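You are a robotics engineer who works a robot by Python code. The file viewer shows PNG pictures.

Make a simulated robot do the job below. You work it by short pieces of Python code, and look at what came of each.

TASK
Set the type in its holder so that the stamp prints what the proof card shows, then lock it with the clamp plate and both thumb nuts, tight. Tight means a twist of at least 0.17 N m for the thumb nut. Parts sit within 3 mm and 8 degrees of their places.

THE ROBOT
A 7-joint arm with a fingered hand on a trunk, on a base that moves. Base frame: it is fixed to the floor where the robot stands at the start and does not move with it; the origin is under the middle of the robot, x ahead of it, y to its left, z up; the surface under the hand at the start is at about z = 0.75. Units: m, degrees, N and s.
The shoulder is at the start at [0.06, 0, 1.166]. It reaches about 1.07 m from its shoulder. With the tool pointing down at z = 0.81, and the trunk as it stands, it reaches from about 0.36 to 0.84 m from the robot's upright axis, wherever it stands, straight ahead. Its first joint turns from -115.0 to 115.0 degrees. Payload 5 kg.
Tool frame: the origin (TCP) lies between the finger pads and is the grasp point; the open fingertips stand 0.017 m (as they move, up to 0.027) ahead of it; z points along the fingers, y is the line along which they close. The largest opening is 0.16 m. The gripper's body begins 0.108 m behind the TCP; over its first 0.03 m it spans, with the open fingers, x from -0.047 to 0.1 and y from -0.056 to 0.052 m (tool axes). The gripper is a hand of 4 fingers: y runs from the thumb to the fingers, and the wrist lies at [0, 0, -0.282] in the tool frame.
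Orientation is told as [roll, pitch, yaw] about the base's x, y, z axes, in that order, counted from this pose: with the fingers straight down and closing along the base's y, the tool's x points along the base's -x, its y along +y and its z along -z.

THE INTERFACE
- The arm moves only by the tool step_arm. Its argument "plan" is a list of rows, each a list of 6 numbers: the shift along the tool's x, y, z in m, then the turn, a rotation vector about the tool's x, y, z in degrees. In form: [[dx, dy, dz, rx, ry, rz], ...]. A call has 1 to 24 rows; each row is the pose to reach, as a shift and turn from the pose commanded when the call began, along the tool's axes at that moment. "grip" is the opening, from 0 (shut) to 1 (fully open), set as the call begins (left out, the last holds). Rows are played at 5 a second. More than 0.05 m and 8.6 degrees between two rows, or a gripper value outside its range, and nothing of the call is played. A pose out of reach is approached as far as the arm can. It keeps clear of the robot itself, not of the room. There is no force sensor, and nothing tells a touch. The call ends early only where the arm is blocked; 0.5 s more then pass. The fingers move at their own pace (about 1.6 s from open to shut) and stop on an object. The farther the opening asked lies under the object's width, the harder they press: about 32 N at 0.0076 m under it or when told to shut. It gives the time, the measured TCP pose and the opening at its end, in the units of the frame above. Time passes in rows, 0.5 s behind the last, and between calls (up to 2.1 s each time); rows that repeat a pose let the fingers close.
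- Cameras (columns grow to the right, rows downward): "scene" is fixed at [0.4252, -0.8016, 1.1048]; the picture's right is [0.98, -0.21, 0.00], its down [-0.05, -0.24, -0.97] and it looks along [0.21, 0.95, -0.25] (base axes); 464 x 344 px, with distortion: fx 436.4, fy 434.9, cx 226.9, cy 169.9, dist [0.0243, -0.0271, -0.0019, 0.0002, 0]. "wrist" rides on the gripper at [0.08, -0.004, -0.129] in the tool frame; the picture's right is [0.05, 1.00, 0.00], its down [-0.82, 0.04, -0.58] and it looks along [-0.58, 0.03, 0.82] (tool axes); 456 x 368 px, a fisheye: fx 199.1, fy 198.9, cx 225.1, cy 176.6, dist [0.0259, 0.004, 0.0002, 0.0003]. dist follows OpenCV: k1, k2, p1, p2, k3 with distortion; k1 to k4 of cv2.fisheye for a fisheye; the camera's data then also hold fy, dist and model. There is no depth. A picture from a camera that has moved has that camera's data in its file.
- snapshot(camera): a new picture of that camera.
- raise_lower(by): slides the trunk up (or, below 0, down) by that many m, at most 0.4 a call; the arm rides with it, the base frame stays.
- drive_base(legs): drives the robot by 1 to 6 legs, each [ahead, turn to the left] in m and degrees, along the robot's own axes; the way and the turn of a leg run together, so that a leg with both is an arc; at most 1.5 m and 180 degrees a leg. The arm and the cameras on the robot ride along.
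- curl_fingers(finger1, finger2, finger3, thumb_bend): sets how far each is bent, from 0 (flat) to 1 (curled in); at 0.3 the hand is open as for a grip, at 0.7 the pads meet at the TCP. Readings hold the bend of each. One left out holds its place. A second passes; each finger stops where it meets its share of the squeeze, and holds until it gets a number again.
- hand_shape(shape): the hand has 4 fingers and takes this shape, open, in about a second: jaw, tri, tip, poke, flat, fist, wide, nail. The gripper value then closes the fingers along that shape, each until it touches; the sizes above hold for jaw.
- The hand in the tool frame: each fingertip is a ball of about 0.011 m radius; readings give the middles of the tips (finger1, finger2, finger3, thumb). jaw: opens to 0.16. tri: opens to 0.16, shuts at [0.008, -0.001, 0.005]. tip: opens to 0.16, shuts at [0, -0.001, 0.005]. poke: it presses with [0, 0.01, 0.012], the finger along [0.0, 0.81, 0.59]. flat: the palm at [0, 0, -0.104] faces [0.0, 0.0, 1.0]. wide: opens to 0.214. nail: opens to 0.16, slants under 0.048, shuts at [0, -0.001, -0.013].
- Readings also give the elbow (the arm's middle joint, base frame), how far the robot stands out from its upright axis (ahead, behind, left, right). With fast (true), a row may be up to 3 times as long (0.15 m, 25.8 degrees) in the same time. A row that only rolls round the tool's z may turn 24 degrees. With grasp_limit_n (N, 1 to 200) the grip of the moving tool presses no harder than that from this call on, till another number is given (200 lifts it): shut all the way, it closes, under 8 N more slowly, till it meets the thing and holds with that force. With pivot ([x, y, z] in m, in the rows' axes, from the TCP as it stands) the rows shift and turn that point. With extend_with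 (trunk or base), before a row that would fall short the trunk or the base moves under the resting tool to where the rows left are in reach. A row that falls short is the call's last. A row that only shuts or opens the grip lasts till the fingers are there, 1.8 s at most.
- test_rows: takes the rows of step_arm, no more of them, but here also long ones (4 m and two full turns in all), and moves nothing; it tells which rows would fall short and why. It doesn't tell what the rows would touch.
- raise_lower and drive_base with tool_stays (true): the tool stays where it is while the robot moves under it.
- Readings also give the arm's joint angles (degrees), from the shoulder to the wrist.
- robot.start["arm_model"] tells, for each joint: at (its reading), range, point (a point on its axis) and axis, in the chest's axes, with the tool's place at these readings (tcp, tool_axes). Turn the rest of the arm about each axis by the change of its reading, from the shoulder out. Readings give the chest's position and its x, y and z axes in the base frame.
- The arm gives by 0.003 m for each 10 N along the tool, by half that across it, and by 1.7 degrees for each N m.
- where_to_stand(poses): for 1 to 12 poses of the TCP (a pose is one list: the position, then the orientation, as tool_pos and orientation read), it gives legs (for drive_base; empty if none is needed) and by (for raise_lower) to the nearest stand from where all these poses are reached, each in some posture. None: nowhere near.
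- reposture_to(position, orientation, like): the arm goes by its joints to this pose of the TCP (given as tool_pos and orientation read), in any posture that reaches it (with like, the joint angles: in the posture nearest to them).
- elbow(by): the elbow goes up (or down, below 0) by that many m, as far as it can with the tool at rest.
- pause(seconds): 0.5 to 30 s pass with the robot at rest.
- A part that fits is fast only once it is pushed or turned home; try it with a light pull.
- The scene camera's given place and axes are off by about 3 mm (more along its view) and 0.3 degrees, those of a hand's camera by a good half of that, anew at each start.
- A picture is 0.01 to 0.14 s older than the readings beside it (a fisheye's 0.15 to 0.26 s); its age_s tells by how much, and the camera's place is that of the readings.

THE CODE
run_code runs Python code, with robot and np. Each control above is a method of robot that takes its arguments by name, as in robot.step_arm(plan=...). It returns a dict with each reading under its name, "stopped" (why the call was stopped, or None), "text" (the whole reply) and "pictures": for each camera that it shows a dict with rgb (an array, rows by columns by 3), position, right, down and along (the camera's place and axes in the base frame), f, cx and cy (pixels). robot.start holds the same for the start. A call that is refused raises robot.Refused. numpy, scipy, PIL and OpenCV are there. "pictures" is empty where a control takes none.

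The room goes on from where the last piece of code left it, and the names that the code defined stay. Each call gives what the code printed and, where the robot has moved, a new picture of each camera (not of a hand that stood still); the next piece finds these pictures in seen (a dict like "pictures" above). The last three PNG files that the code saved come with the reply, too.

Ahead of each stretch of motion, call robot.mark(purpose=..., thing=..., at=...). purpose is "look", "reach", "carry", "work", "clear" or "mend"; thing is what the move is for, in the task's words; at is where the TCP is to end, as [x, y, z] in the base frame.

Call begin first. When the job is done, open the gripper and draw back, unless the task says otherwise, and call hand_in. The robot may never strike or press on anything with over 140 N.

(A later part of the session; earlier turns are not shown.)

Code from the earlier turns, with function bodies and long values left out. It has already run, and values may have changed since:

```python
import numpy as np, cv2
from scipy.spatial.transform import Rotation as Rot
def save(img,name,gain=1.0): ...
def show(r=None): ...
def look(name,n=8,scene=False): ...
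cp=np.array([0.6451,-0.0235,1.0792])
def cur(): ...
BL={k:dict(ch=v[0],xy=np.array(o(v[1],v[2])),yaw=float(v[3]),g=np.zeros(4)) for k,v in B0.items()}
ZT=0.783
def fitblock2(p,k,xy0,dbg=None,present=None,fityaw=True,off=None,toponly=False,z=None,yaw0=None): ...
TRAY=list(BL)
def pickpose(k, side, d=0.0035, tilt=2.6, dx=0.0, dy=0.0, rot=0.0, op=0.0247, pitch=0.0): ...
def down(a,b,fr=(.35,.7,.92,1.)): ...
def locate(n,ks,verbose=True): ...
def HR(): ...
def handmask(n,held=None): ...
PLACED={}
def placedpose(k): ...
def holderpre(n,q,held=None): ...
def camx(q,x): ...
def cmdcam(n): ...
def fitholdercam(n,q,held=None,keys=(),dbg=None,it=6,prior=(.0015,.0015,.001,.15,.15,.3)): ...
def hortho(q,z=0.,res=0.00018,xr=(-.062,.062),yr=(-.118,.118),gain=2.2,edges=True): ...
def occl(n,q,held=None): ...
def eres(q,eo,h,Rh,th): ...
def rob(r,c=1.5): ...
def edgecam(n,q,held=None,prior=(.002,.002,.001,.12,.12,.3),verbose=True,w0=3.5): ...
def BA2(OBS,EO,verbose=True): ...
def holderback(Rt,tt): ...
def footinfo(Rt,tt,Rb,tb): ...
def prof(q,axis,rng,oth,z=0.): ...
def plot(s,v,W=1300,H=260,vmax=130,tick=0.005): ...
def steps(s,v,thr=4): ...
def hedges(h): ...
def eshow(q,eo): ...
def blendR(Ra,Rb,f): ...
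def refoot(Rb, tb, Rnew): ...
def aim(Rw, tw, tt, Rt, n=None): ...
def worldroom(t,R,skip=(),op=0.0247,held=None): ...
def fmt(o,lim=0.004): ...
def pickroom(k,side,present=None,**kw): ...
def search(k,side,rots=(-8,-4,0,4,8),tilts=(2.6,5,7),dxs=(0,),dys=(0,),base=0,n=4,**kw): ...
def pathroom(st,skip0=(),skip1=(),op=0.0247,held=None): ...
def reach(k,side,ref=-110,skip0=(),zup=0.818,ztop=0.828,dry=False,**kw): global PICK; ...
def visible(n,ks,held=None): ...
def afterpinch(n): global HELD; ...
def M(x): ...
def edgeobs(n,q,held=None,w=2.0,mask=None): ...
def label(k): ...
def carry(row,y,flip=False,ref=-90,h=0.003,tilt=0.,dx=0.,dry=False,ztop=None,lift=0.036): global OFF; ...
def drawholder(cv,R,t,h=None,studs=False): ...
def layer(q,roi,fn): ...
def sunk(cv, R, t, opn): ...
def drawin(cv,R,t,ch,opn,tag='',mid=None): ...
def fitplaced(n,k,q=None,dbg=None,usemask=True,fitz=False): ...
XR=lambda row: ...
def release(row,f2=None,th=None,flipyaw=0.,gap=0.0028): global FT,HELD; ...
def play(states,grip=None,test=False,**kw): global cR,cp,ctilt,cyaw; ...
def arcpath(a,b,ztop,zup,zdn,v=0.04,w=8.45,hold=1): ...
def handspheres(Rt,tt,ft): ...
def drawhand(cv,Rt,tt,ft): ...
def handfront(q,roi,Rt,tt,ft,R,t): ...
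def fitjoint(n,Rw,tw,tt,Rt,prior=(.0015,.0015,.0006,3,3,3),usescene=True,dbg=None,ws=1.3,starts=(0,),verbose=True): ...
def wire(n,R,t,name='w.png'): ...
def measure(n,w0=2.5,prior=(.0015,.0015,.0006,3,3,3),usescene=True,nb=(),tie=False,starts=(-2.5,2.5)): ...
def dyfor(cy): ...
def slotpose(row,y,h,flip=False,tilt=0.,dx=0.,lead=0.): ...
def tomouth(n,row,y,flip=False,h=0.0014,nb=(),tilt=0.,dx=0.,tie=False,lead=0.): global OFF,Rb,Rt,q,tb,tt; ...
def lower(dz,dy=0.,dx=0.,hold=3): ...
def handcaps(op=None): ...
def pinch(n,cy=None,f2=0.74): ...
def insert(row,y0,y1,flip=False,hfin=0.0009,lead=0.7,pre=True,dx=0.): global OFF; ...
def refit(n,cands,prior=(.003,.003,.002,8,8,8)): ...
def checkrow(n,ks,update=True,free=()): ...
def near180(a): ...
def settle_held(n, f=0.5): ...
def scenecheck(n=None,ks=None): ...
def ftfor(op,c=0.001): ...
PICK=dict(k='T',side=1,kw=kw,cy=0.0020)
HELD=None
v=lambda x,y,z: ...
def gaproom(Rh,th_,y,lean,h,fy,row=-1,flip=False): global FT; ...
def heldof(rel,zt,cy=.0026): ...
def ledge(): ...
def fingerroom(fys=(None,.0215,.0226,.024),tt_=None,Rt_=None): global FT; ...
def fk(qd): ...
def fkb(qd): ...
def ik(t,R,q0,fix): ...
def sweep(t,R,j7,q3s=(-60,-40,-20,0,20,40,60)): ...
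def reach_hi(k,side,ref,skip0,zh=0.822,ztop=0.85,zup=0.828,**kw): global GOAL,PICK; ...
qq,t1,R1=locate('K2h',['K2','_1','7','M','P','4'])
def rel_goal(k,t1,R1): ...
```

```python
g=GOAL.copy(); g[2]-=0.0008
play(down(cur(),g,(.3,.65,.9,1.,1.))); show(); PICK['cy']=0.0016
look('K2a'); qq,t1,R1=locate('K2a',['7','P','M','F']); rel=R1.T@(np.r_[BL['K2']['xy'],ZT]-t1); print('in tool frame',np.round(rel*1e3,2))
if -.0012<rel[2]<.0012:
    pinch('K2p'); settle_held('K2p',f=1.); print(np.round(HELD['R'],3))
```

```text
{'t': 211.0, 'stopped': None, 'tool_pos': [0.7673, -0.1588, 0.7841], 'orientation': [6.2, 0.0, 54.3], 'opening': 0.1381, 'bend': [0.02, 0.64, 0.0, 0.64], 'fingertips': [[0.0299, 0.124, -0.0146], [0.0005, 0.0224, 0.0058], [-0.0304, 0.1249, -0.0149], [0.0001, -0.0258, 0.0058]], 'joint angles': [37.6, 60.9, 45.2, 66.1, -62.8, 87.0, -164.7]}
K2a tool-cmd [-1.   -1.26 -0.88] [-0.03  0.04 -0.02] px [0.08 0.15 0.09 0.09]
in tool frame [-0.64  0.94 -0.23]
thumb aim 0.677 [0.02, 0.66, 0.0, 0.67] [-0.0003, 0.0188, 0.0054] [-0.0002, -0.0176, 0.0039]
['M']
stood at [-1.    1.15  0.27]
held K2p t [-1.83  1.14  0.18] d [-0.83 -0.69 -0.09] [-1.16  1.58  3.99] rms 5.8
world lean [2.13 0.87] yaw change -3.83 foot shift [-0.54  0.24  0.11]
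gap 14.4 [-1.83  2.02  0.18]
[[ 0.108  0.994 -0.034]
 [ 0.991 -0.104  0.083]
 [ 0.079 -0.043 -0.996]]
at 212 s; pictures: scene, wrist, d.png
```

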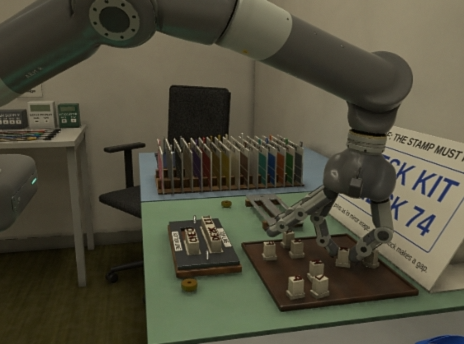

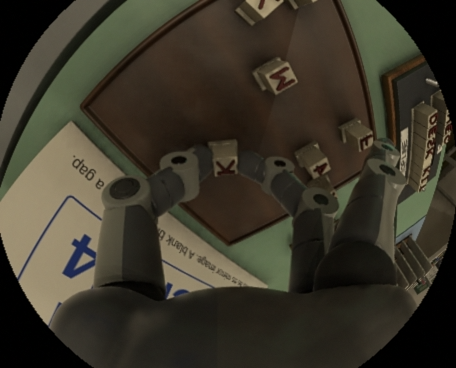

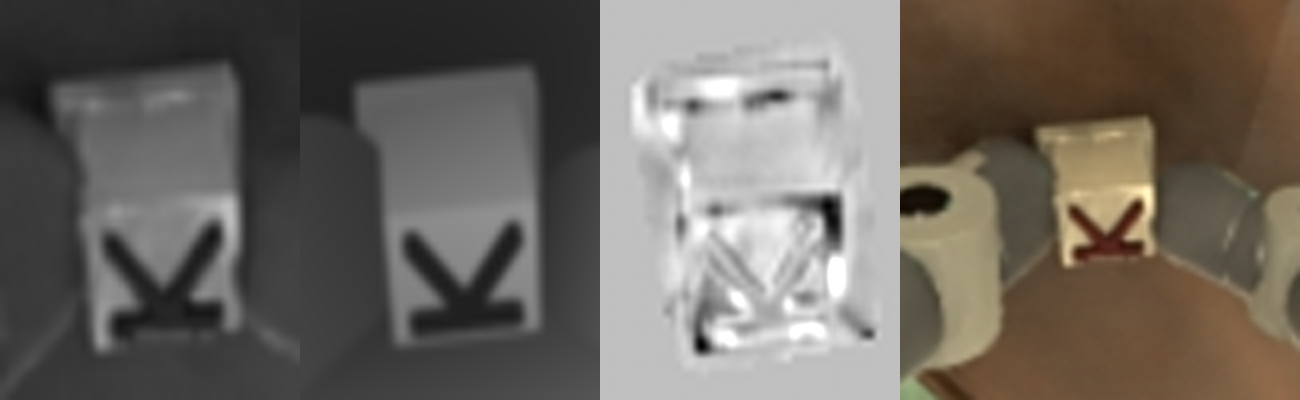

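```python
def expect(da=2.0,dy=.0008,pitch=0.):
    HELD['R']=Rot.from_rotvec([da,pitch,0],degrees=True).as_matrix()@HELD['R']; HELD['t']=HELD['t']+[0,dy,0]; print(np.round(HELD['R'],3))
expect(2.2,.0008,-1.)
carry(-1,.0113,ref=-90,h=0.0042,tilt=6.2,ztop=0.848,lift=0.042)
look('K2c',scene=True); q,tt,Rt,Rb,tb=measure('K2c',nb=['C2','E1'],prior=(.0015,.0015,.0003,3,3,3)); ledge(); fingerroom((None,))
```

```text
[[ 0.106  0.994 -0.017]
 [ 0.987 -0.103  0.121]
 [ 0.119 -0.029 -0.992]]
K2 psi -97 [ -1.9 -13. ] 32 rows; room {'foot-hC2': (4.2, 26)}
{'t': 219.1, 'stopped': None, 'tool_pos': [0.5126, -0.0138, 0.8039], 'orientation': [13.1, -0.2, -96.7], 'opening': 0.13, 'bend': [0.02, 0.66, 0.0, 0.67], 'fingertips': [[0.0299, 0.124, -0.0146], [-0.0003, 0.0192, 0.005], [-0.0304, 0.1249, -0.0149], [0.0001, -0.0162, 0.0045]], 'joint angles': [33.9, 9.4, 34.2, 141.1, -26.9, 22.3, 19.8]}
edges K2c 33 [ 0.91 -0.98 -0.07] [-0.01 -0.01  0.03] mad px 0.15
placed C2 K2c [-20.11  -8.37] -0.2 rms 6.6 n 287
placed E1 K2c [-19.83 -25.18] -0.6 rms 6.3 n 696
tool-cmd [-0.32 -2.28 -1.06] [-0.01 -0.01  0.03]
starts [(32181, [0.5, 2.8, -0.6]), (32181, [0.5, 2.8, -0.6])]
joint K2c in hand [-2.05  3.91  0.37] d(world) [ 1.08 -0.35  0.07] [ 0.45  2.78 -0.64] rms 3.4
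foot in holder frame [-19.2   10.17   4.1 ] yaw -0.64 lean x -3.42 y -0.35
foot corners [[-31.3, 2.3, 3.3], [-31.1, 18.3, 3.4], [-7.3, 2.0, 4.8], [-7.1, 18.0, 4.9]]
[(None, {})]
at 219 s; pictures: scene, wrist, d.png, w.png
```

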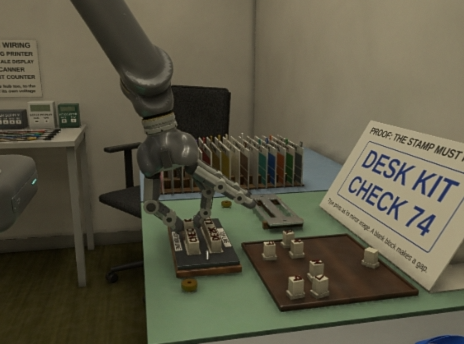

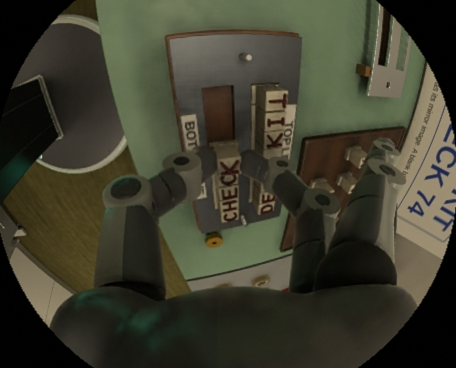

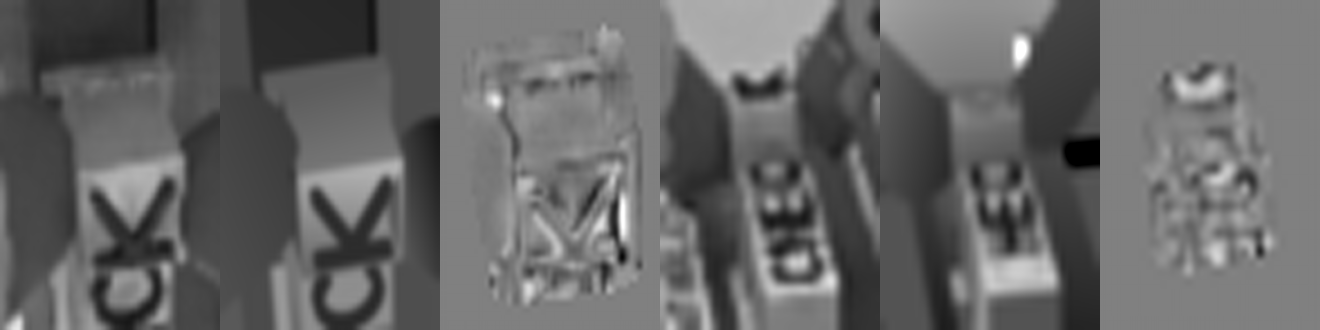

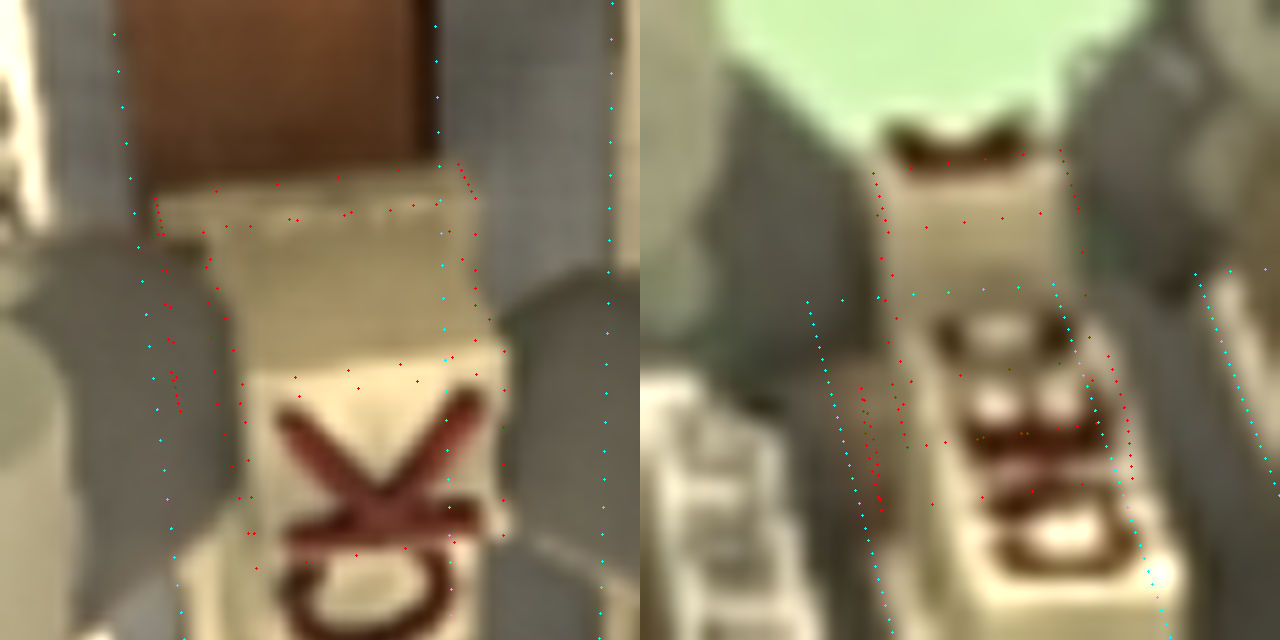

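```python
PLACED['C2'].update(y=-.0085)
tomouth('K2m',-1,.0100,h=0.0020,tilt=4.4,dx=.0001,nb=['C2'],lead=0.3); ledge()
sv=dict(PLACED['C2']); PLACED['C2']['y']=-.0092
fingerroom((None,.0228),tt+HR()@[0,-.0032,-.0052],Rt); PLACED['C2']=sv
```

```text
move [-1.11  0.12 -2.23] [ 0.68 -0.55 -0.99]
edges K2m 34 [-0.56  0.19 -0.03] [-0.    0.01 -0.  ] mad px 0.16
placed C2 K2m [-20.23  -8.06] -0.5 rms 7.4 n 314
tool-cmd [-0.9  -2.1  -1.05] [-0.    0.01 -0.  ]
starts [(33904, [-0.3, 0.2, 0.1]), (33954, [-0.2, 0.3, 0.1])]
joint K2m in hand [-1.9   4.   -0.01] d(world) [0.01 0.16 0.38] [-0.28  0.23  0.13] rms 3.5
foot in holder frame [-20.51  10.2    2.38] yaw 0.14 lean x -4.15 y 0.57
foot corners [[-32.5, 2.2, 1.6], [-32.5, 18.2, 1.4], [-8.5, 2.2, 3.3], [-8.6, 18.2, 3.2]]
[(None, {'C2': 0.2, 'top': 0.2}), (0.0228, {'_2': 1.6, 'C2': 2.1, 'top': -1.5})]
at 220 s; pictures: scene, wrist, d.png, w.png
```

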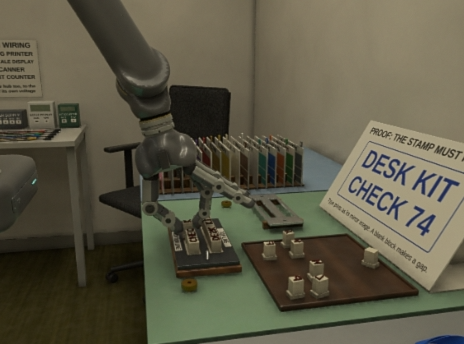

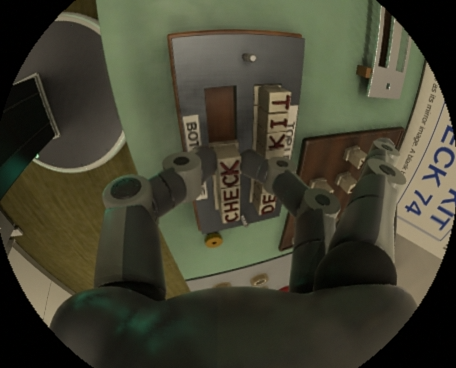

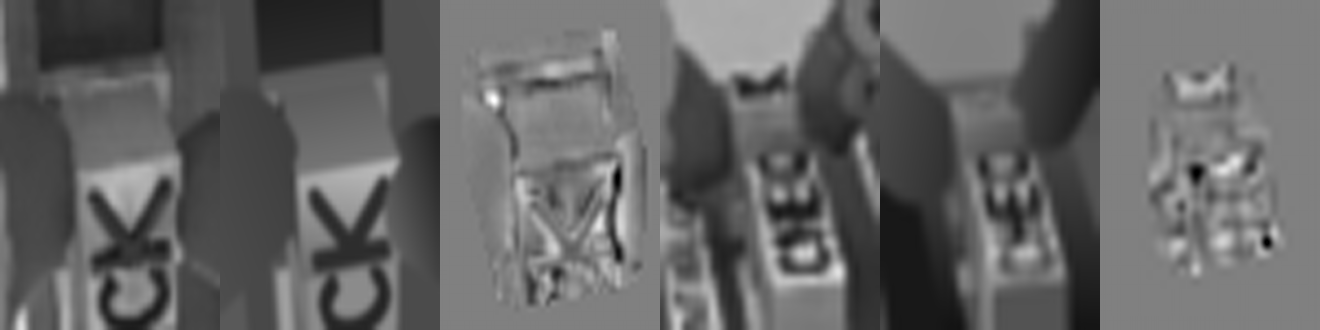

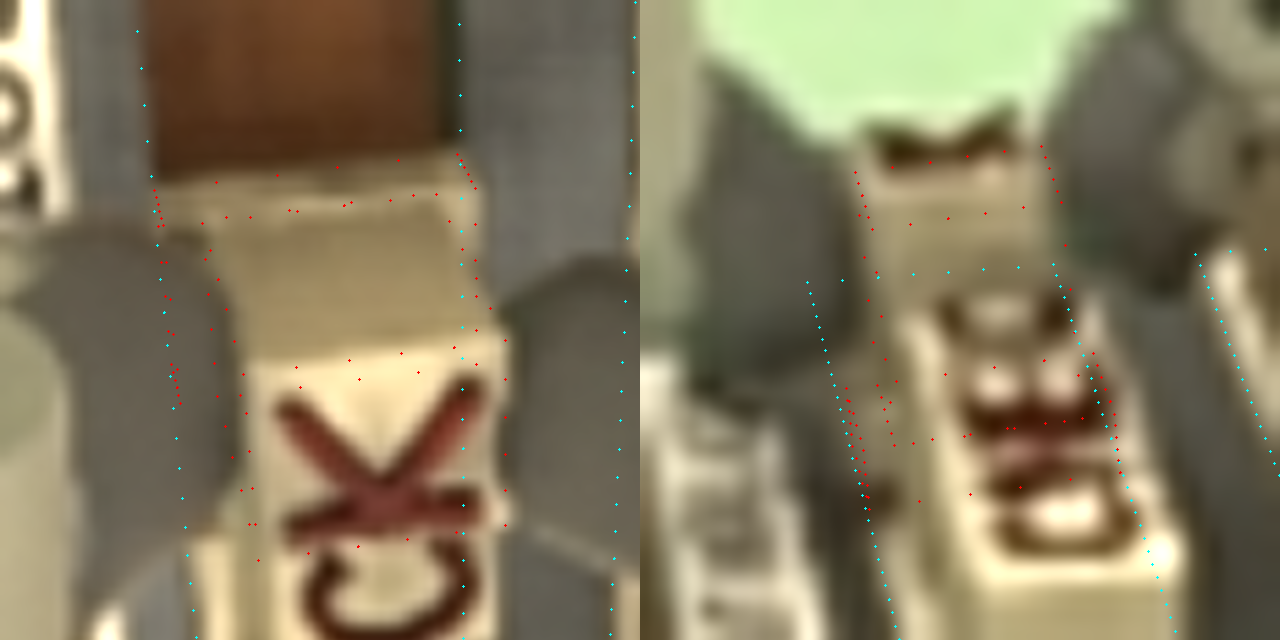

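```python
lower(-0.0053,-0.0035,0.00065); show(); PLACED['C2']['y']=-.0092
look('K2i',scene=True); q,tt,Rt,Rb,tb=measure('K2i',nb=['C2','E1','H'],prior=(.0015,.0015,.0003,3,3,3)); ledge(); fingerroom((None,.0228))
```

```text
{'t': 221.9, 'stopped': None, 'tool_pos': [0.5108, -0.0174, 0.796], 'orientation': [14.1, -0.8, -96.3], 'opening': 0.13, 'bend': [0.02, 0.66, 0.0, 0.67], 'fingertips': [[0.0299, 0.124, -0.0146], [-0.0003, 0.0192, 0.005], [-0.0304, 0.1249, -0.0149], [0.0001, -0.0162, 0.0045]], 'joint angles': [31.2, 10.1, 31.4, 142.1, -31.2, 19.5, 24.9]}
edges K2i 41 [ 0.01  1.18 -0.4 ] [0.03 0.   0.02] mad px 0.14
placed C2 K2i [-20.07  -8.44] 0.2 rms 6.5 n 410
placed E1 K2i [-19.78 -25.21] -0.2 rms 8.7 n 835
placed H K2i [-20.21 -41.26] -0.3 rms 8.4 n 1058
tool-cmd [-0.29 -1.02 -1.47] [0.03 0.   0.02]
starts [(34500, [0.0, 0.1, -0.0]), (34509, [0.1, 0.1, -0.0])]
joint K2i in hand [-1.86  3.99 -0.06] d(world) [-0.02  0.04  0.04] [ 0.03  0.06 -0.01] rms 3.6
foot in holder frame [-19.31   7.86  -3.3 ] yaw 0.14 lean x -4.10 y 0.51
foot corners [[-31.3, -0.2, -4.1], [-31.3, 15.8, -4.2], [-7.3, -0.1, -2.4], [-7.4, 15.9, -2.5]]
[(None, {'C2': 1.5, 'top': -0.3}), (0.0228, {'_2': 0.3, 'K1': 2.2, 'top': -2.0})]
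at 222 s; pictures: scene, wrist, d.png, w.png
```

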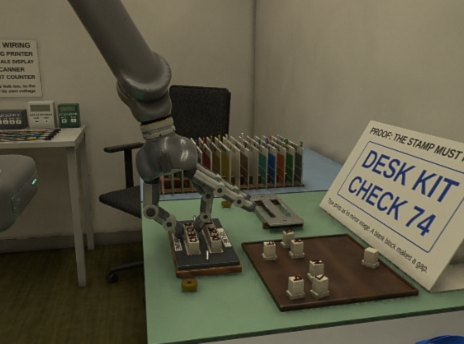

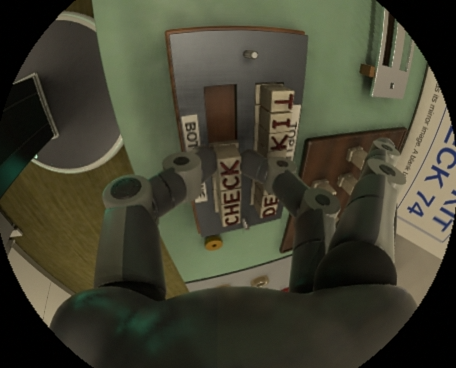

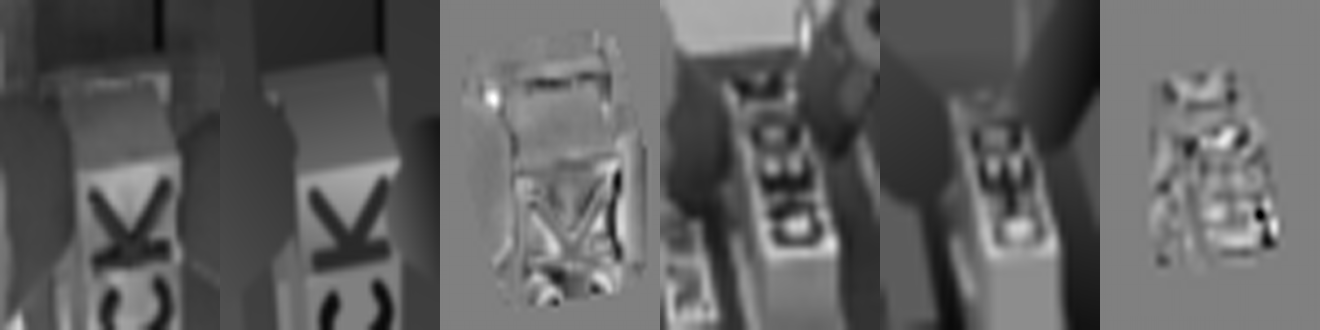

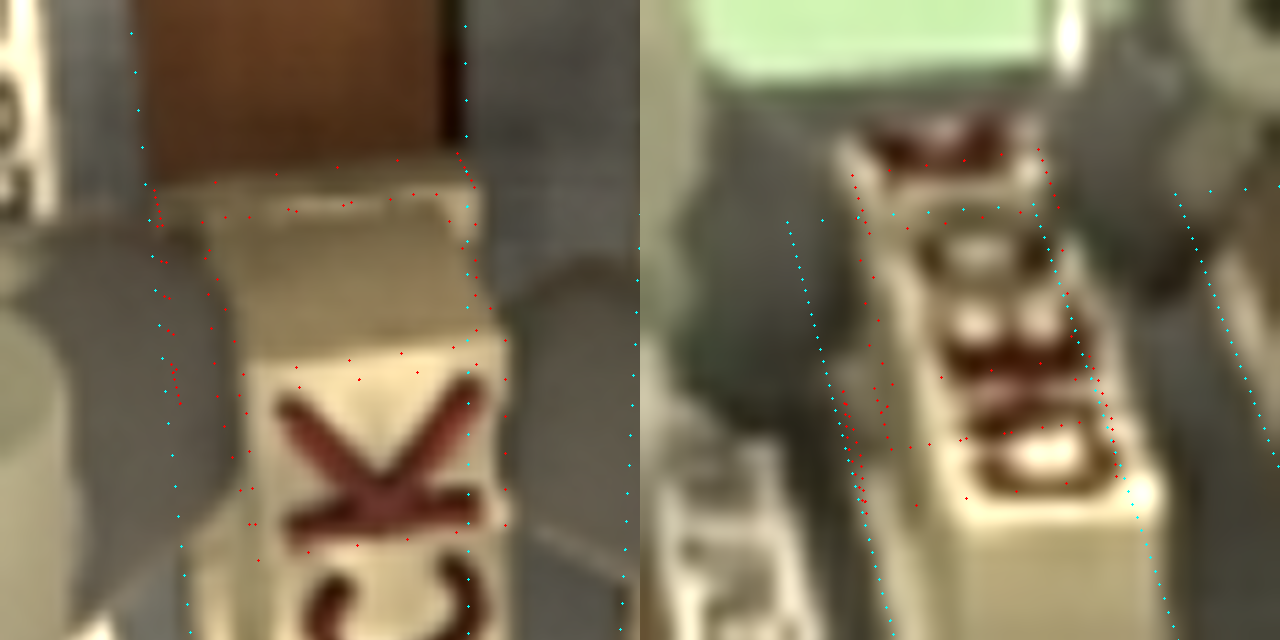

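```python
PLACED['K2']=dict(x=-.0196,y=.0078,yaw=0.); PLACED['C2'].update(y=-.0084)
release(-1,f2=0.646,th=0.648)
look('K2r',scene=True); checkrow('K2r',['K2','C2','_2'],update=False,free=('K2',)); scenecheck()
# refit the blank from the two pictures taken over the tray
```

```text
curl 0.646 0.648 [0.02, 0.64, 0.0, 0.65] [-0.0004, 0.0234, 0.0064] [-0.0001, -0.0231, 0.0039]
edges K2r 43 [ 0.12  1.16 -0.29] [0.02 0.   0.1 ] mad px 0.17
placed K2 K2r [-20.4    9.33] -0.1 rms 7.0 n 1328
placed C2 K2r [-19.98  -8.39] -0.5 rms 13.7 n 1046
placed _2 K2r [20.37  6.88] 0.3 rms 11.7 n 527
[('Y', [-0.8, -0.2], 13.8), ('F', [-0.0, -0.1], 11.4), ('4', [0.0, 0.0], 8.7), ('P', [-0.1, -0.1], 6.6), ('M', [-0.3, -0.4], 7.5), ('7', [-0.1, -0.3], 6.1), ('_1', [-0.7, -1.4], 10.3)]
at 223 s; pictures: scene, wrist, d.png, w.png
```

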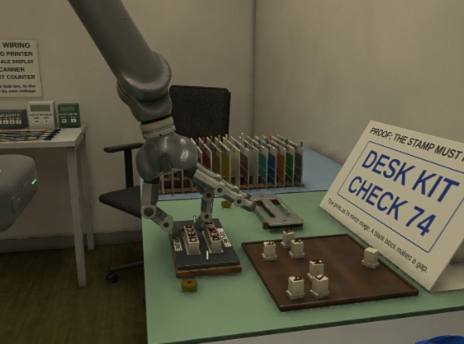

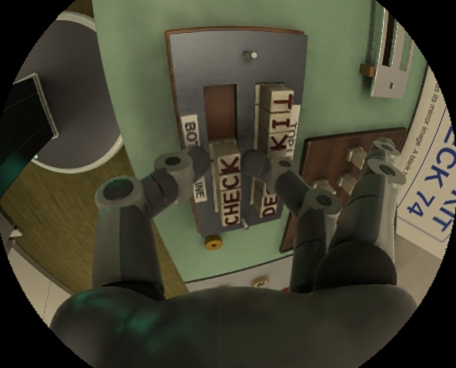

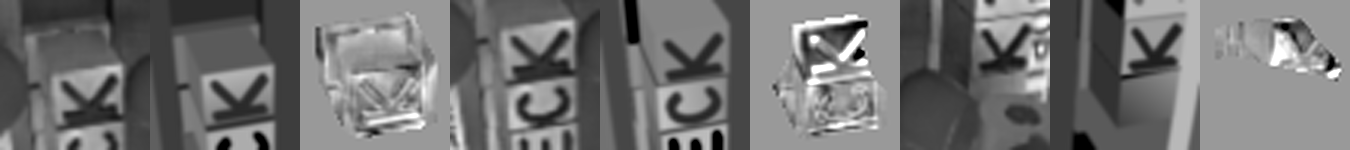

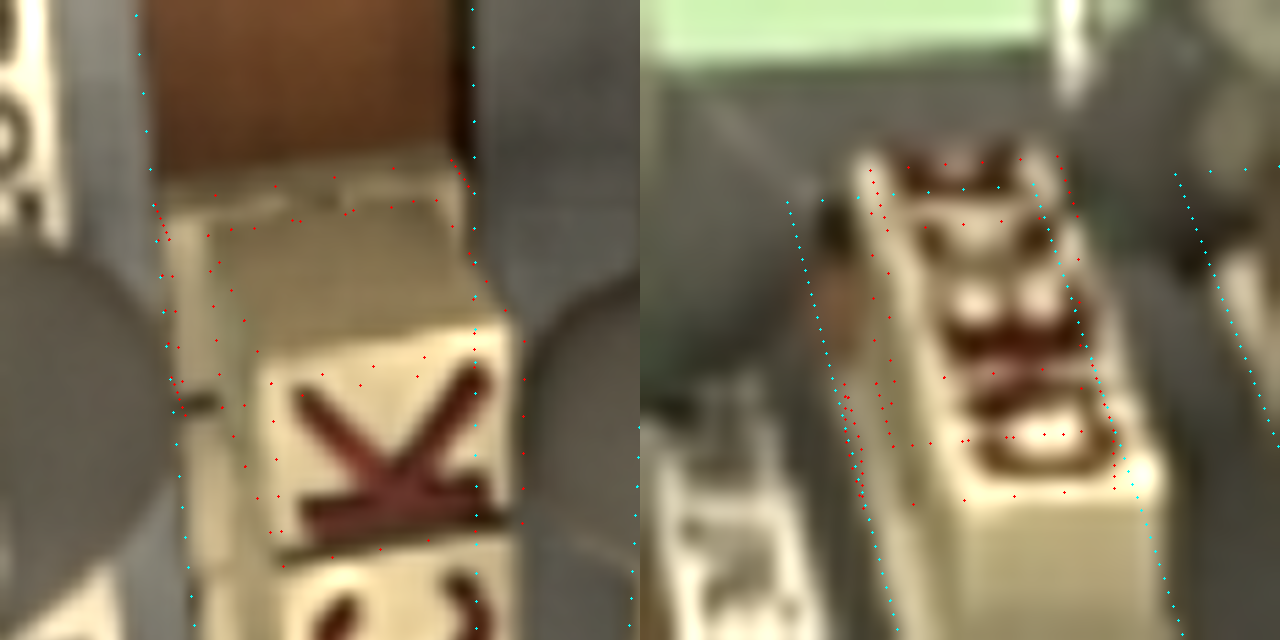

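```python
PLACED['K2'].update(x=-.0201,y=.0091); OFF=np.array([-.0012,-.0016,-.001])
t_,R_,psi_,tv_=pickpose('_1',1,rot=0,tilt=5.5,dy=dyfor(.0006),d=.0034,dx=.0015); print({k:round(v*1e3,1) for k,v in worldroom(t_,R_,('_1',)).items()})
reach_hi('_1',1,30,('K2',),rot=0,tilt=5.5,dy=dyfor(.0008),d=.0034,dx=.0015,ztop=0.845)
look('Bh'); qq,t1,R1=locate('Bh',['7','M','P','4','F'])
dbg=[]; x,rms,sd=fitblock2(qq,'_1',BL['_1']['xy'].copy(),dbg=dbg,present=TRAY); print('blank fit',np.round((x[:2]-BL['_1']['xy'])*1e3,2),x[2]-BL['_1']['yaw'],rms); save(dbg[0],'d.png'); rel_goal('_1',t1,R1)
```

```text
{'Y': np.float64(19.2), '4': np.float64(19.6), 'M': np.float64(86.1), '7': np.float64(126.5), 'card': np.float64(29.0), 'stud': np.float64(177.5)}
_1 psi 32 25 rows; room {'hK3': (4.2, 0), 'h_2': (2.3, 0), 'hK1': (3.8, 0), 'hC2': (3.4, 0)} at pick {}
{'t': 228.6, 'stopped': None, 'tool_pos': [0.812, -0.1674, 0.8213], 'orientation': [5.7, 0.3, 31.7], 'opening': 0.1376, 'bend': [0.02, 0.64, 0.0, 0.64], 'fingertips': [[0.0299, 0.124, -0.0146], [-0.0004, 0.0234, 0.0064], [-0.0304, 0.1249, -0.0149], [0.0005, -0.0246, 0.0045]], 'joint angles': [31.6, 63.2, 40.9, 50.8, -60.8, 95.1, -151.6]}
read-cmd [-1.4 -0.9 -0.7] [ 0.   0.4 -0. ]
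Traceback (most recent call last):
  File "code14", line 17, in fitblock2
    x,r,sd=gn(lambda x:shade(M(x),img,wt),x0,[2e-4,2e-4,.5][:len(x0)])
           ~~^^^^^^^^^^^^^^^^^^^^^^^^^^^^^^^^^^^^^^^^^^^^^^^^^^^^^^^^^
  File "code11", line 120, in gn
    r=f(x)
  File "code14", line 17, in <lambda>
    x,r,sd=gn(lambda x:shade(M(x),img,wt),x0,[2e-4,2e-4,.5][:len(x0)])
                       ~~~~~^^^^^^^^^^^^^
  File "code11", line 102, in shade
    A=np.stack([c.ravel() for c in cols],1).astype(np.float64); w=wt.ravel()
      ~~~~~~~~^^^^^^^^^^^^^^^^^^^^^^^^^^^^^
ValueError: need at least one array to stack
at 229 s; pictures: scene, wrist
```

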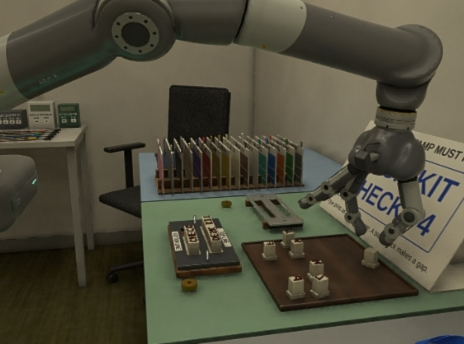

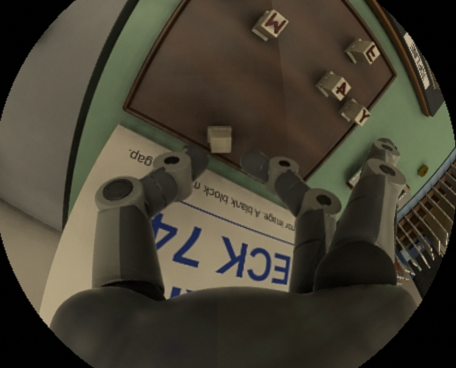

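```python
qq,t1,R1=locate('Bh',['M','4','F','Y'])
dbg=[]; x,rms,sd=fitblock2(qq,'_1',BL['_1']['xy'].copy(),dbg=dbg,present=TRAY); print('blank fit',np.round((x[:2]-BL['_1']['xy'])*1e3,2),x[2]-BL['_1']['yaw'],rms); save(dbg[0],'d.png',1.5); rel_goal('_1',t1,R1)
```

```text
Bh tool-cmd [-1.51 -1.51 -0.37] [0.   0.01 0.  ] px [0.07 0.1  0.27 0.09]
blank fit [ 0.21 -0.17] 0.47124488542648635 4.127901408078335
_1 in tool frame at the goal [-1.72  0.91  1.45]
at 229 s; pictures: d.png
```

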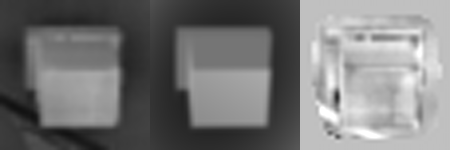

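```python
g=GOAL.copy(); g[2]-=0.0010
play(down(cur(),g,(.3,.65,.9,1.,1.))); show(); PICK['cy']=0.0014
look('Ba'); qq,t1,R1=locate('Ba',['M','4','F','Y']); rel=R1.T@(np.r_[BL['_1']['xy'],ZT]-t1); print('in tool frame',np.round(rel*1e3,2))
if -.0014<rel[2]<.0013:
    pinch('Bp'); settle_held('Bp',f=1.); print(np.round(HELD['R'],3))
```

```text
{'t': 229.7, 'stopped': None, 'tool_pos': [0.8114, -0.1679, 0.785], 'orientation': [5.8, 0.3, 31.7], 'opening': 0.1376, 'bend': [0.02, 0.64, 0.0, 0.64], 'fingertips': [[0.0299, 0.124, -0.0146], [-0.0004, 0.0234, 0.0064], [-0.0304, 0.1249, -0.0149], [0.0005, -0.0246, 0.0045]], 'joint angles': [32.8, 66.1, 42.6, 52.7, -62.3, 91.1, -148.6]}
Ba tool-cmd [-2.38 -1.69  0.6 ] [ 0.02  0.01 -0.03] px [0.14 0.11 3.23 0.13]
in tool frame [-2.55  0.61  1.39]
at 230 s; pictures: scene, wrist
```

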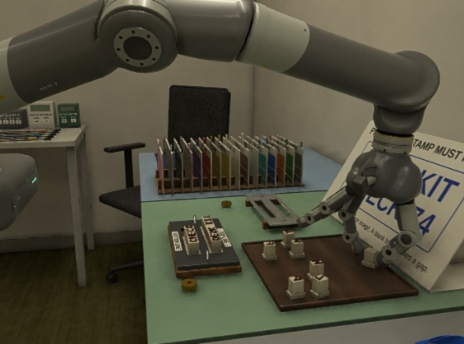

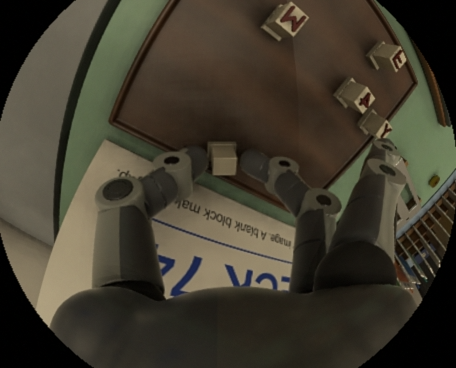

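```python
_vis=visible
visible=lambda n,ks,h:[k for k in _vis(n,ks,h) if k!='F']
pinch('Bp'); settle_held('Bp',f=1.); print(np.round(HELD['R'],3)); visible=_vis
```

```text
thumb aim 0.676 [0.02, 0.66, 0.0, 0.68] [0.0006, 0.0187, 0.0059] [-0.0001, -0.0182, 0.0037]
['4']
stood at [-1.5   1.31 -0.15]
held Bp t [-2.96  0.75 -0.14] d [-1.46 -0.86  0.01] [-1.11 -0.25  0.08] rms 5.6
world lean [ 0.38 -1.07] yaw change -0.11 foot shift [ 1.36  0.82 -0.06]
gap 14.9 [-2.96  1.63 -0.14]
[[-0.002  1.     0.004]
 [ 0.997  0.002  0.077]
 [ 0.077  0.004 -0.997]]
at 231 s; pictures: scene, wrist, d.png
```

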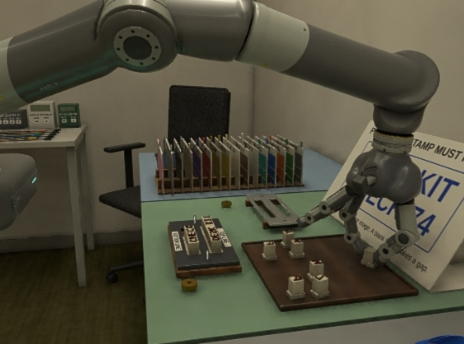

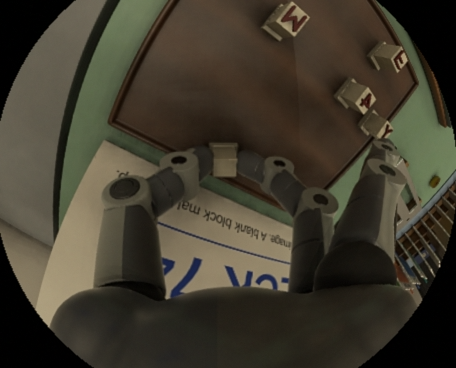

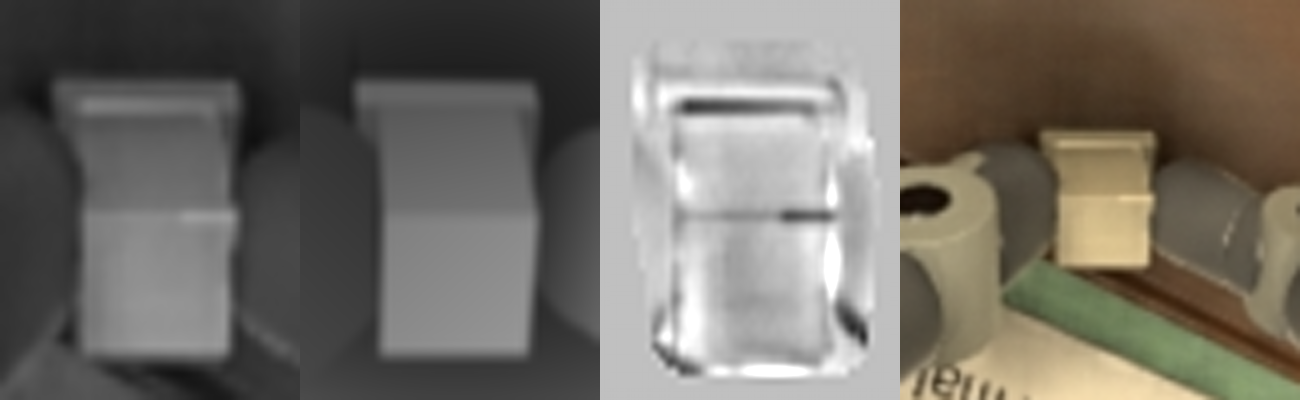

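```python
HELD['t']=HELD['t']+[-.0004,0,.0006]; expect(2.4,.0010,0.)
carry(-1,.0293,ref=-90,h=0.0042,tilt=6.2,ztop=0.846,lift=0.040)
look('Bc',scene=True); q,tt,Rt,Rb,tb=measure('Bc',nb=['K2','C2'],prior=(.0015,.0015,.0006,3,3,3)); ledge(); fingerroom((None,))
```

```text
[[-0.002  1.     0.004]
 [ 0.993  0.001  0.118]
 [ 0.118  0.004 -0.993]]
_1 psi -91 [  0.1 -13. ] 28 rows; room {'foot-hK2': (4.4, 22)}
{'t': 236.9, 'stopped': None, 'tool_pos': [0.5104, 0.0059, 0.8037], 'orientation': [12.7, 0.4, -90.6], 'opening': 0.1302, 'bend': [0.02, 0.66, 0.0, 0.68], 'fingertips': [[0.0299, 0.124, -0.0146], [0.0001, 0.0204, 0.005], [-0.0304, 0.1249, -0.0149], [-0.0003, -0.0172, 0.0038]], 'joint angles': [36.4, 10.1, 38.6, 141.0, -25.1, 22.2, 13.7]}
edges Bc 30 [-0.85  0.04 -0.39] [0.03 0.01 0.09] mad px 0.13
placed K2 Bc [-20.2    8.92] -0.0 rms 5.4 n 353
placed C2 Bc [-20.1   -9.01] 0.3 rms 7.8 n 764
tool-cmd [-2.05 -1.15 -1.44] [0.03 0.01 0.09]
starts [(19343, [1.4, -0.0, 0.2]), (19343, [1.4, -0.0, 0.2])]
joint Bc in hand [-3.76  3.04  0.38] d(world) [ 0.37 -0.4   0.17] [ 1.4  -0.01  0.19] rms 2.4
foot in holder frame [-20.31  29.76   3.94] yaw 0.13 lean x -6.16 y -1.45
foot corners [[-32.2, 21.7, 2.4], [-32.3, 37.7, 2.8], [-8.3, 21.8, 5.0], [-8.4, 37.8, 5.4]]
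[(None, {})]
at 237 s; pictures: scene, wrist, d.png, w.png
```

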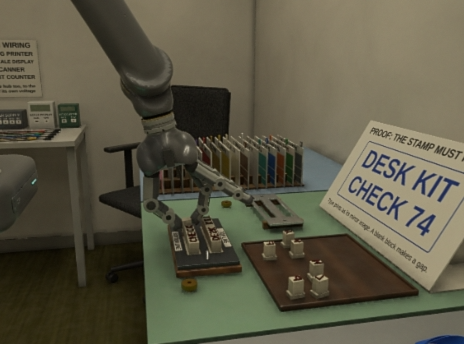

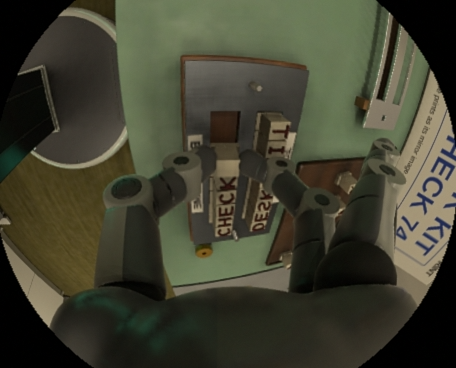

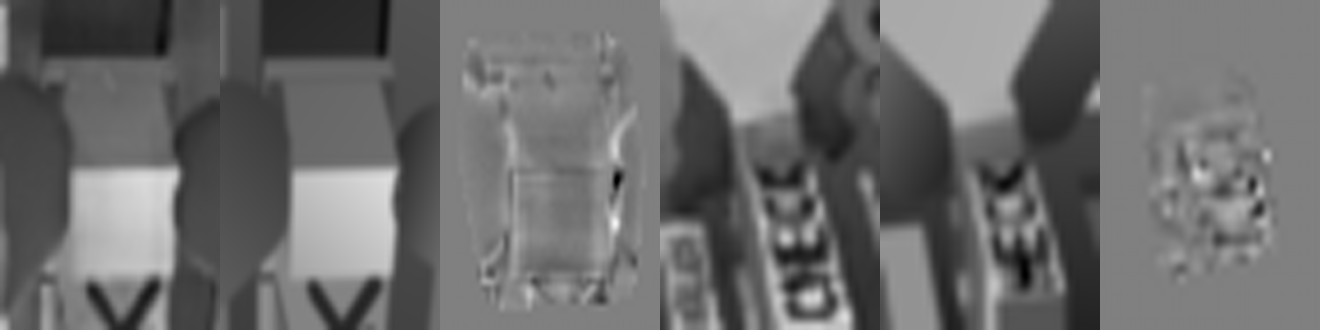

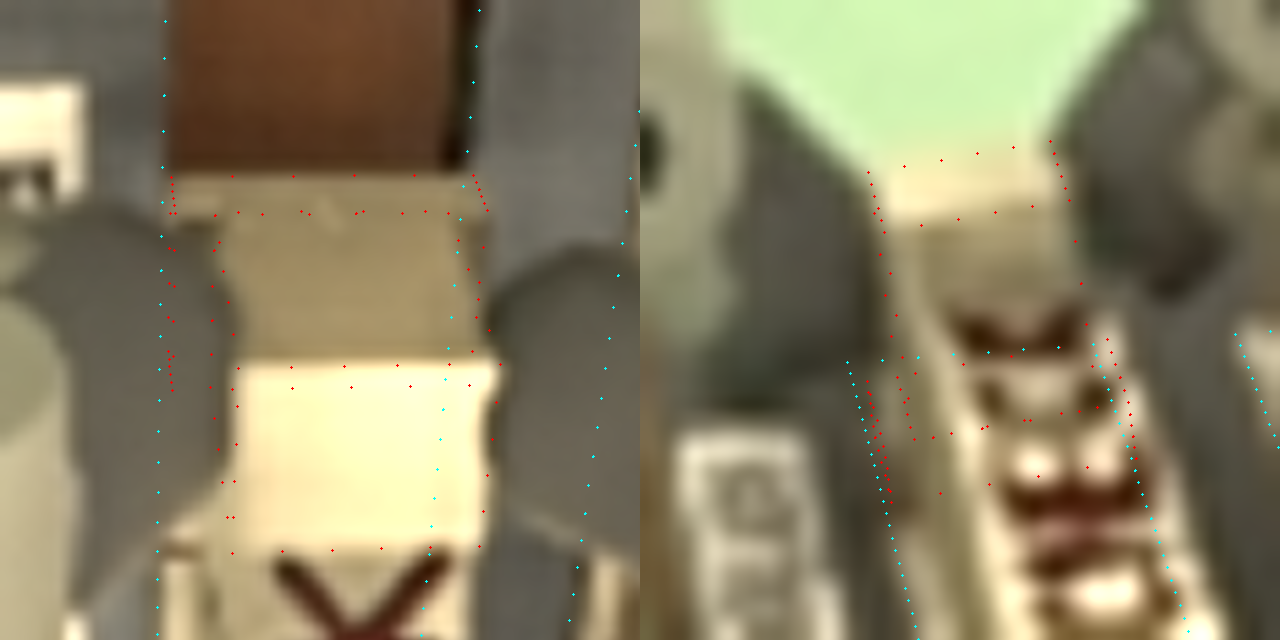

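```python
PLACED['K2'].update(y=.0089); PLACED['C2'].update(y=-.0088)
tomouth('Bm',-1,.0275,h=0.0023,tilt=6.2,dx=.0001,nb=['K2'],lead=0.5); ledge()
sv=dict(PLACED['K2']); PLACED['K2']['y']=.0068
fingerroom((None,.0228),tt+HR()@[0,-.0047,-.0055],Rt); PLACED['K2']=sv
```

```text
move [ 0.47 -1.31 -1.76] [-0.07 -1.96  0.01]
edges Bm 33 [-0.24 -0.29 -0.43] [0.03 0.   0.02] mad px 0.16
placed K2 Bm [-20.37   8.98] 0.3 rms 5.7 n 322
tool-cmd [-2.26 -1.36 -1.7 ] [0.03 0.   0.02]
starts [(19690, [-0.2, 0.2, 0.1]), (19698, [-0.2, 0.3, 0.0])]
joint Bm in hand [-3.54  3.06  0.1 ] d(world) [-0.04  0.23  0.27] [-0.17  0.17  0.09] rms 2.4
foot in holder frame [-20.15  27.43   2.31] yaw 0.09 lean x -6.03 y 0.67
foot corners [[-32.1, 19.4, 1.1], [-32.1, 35.4, 1.0], [-8.2, 19.5, 3.7], [-8.2, 35.4, 3.5]]
[(None, {'top': 0.8}), (0.0228, {'K1': 1.9, 'I': 1.5, 'top': -1.2})]
at 238 s; pictures: scene, wrist, d.png, w.png
```

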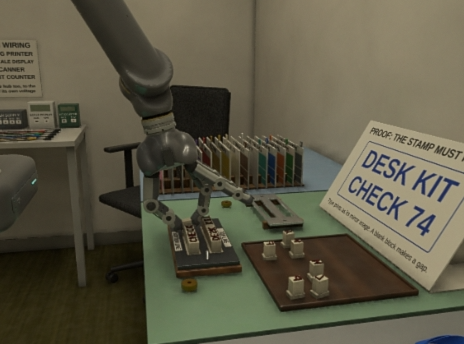

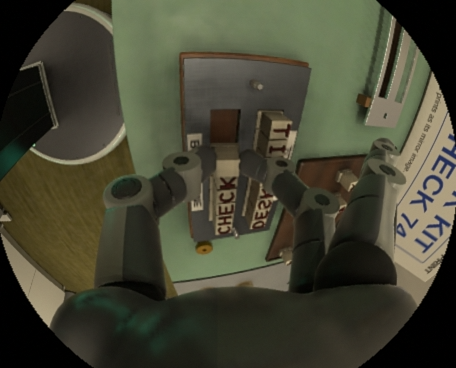

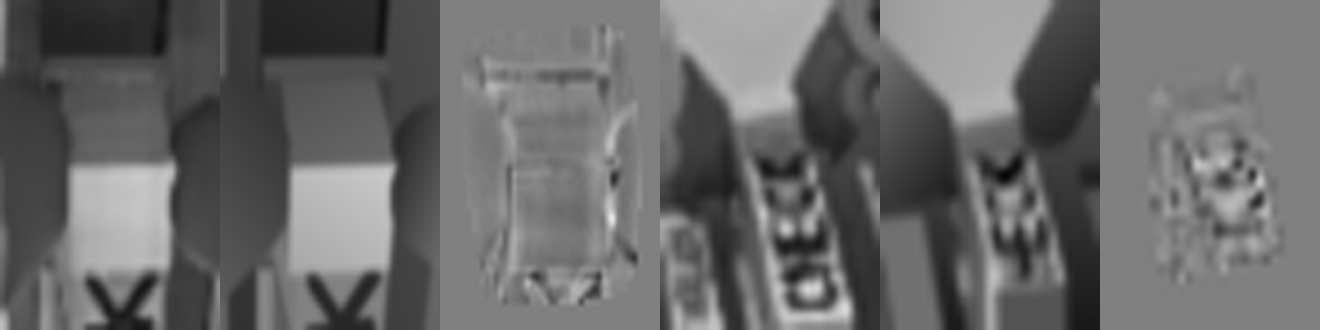

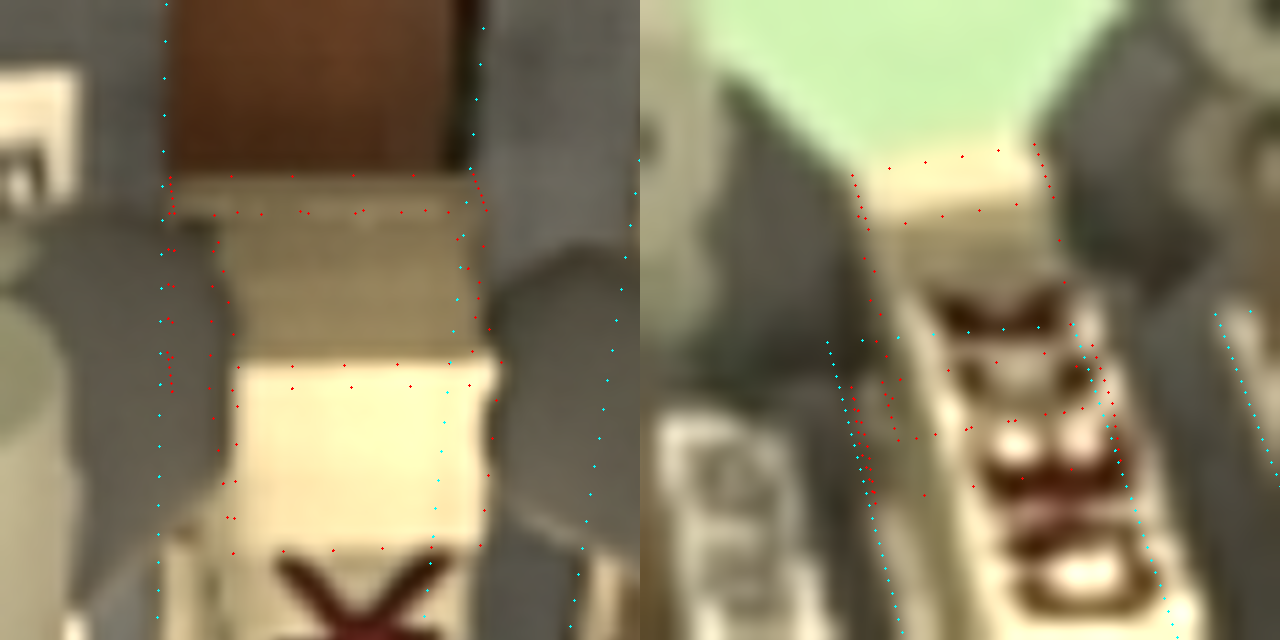

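```python
lower(-0.0055,-0.0051,0.00024); show(); PLACED['K2']['y']=.0068; PLACED['C2']['y']=-.0092
look('Bi',scene=True); q,tt,Rt,Rb,tb=measure('Bi',nb=['K2','C2','E1'],prior=(.0015,.0015,.0003,3,3,3)); ledge(); fingerroom((None,.0228))
```

```text
{'t': 239.7, 'stopped': None, 'tool_pos': [0.5118, -0.0018, 0.7957], 'orientation': [12.9, -1.5, -90.9], 'opening': 0.1302, 'bend': [0.02, 0.66, 0.0, 0.68], 'fingertips': [[0.0299, 0.124, -0.0146], [0.0001, 0.0204, 0.005], [-0.0304, 0.1249, -0.0149], [-0.0003, -0.0172, 0.0038]], 'joint angles': [31.8, 10.9, 34.4, 141.1, -31.6, 21.7, 20.8]}
edges Bi 34 [ 0.42 -0.8  -0.41] [ 0.02 -0.    0.03] mad px 0.16
placed K2 Bi [-20.16   6.61] 0.2 rms 4.6 n 368
placed C2 Bi [-20.1   -9.34] 0.6 rms 5.7 n 773
placed E1 Bi [-20.02 -25.22] -0.8 rms 5.7 n 1052
tool-cmd [-1.58 -1.88 -1.66] [ 0.02 -0.    0.03]
starts [(23893, [0.3, -0.2, 0.1]), (23964, [0.6, -0.3, 0.1])]
joint Bi in hand [-3.43  3.04 -0.1 ] d(world) [-0.06  0.11  0.18] [ 0.26 -0.19  0.14] rms 2.6
foot in holder frame [-19.19  22.06  -2.96] yaw 0.21 lean x -6.23 y 0.40
foot corners [[-31.1, 14.0, -4.2], [-31.1, 30.0, -4.3], [-7.2, 14.1, -1.6], [-7.3, 30.1, -1.7]]
[(None, {'top': 0.8}), (0.0228, {'K1': 1.0, 'I': 0.6, 'top': -1.2})]
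at 240 s; pictures: scene, wrist, d.png, w.png
```

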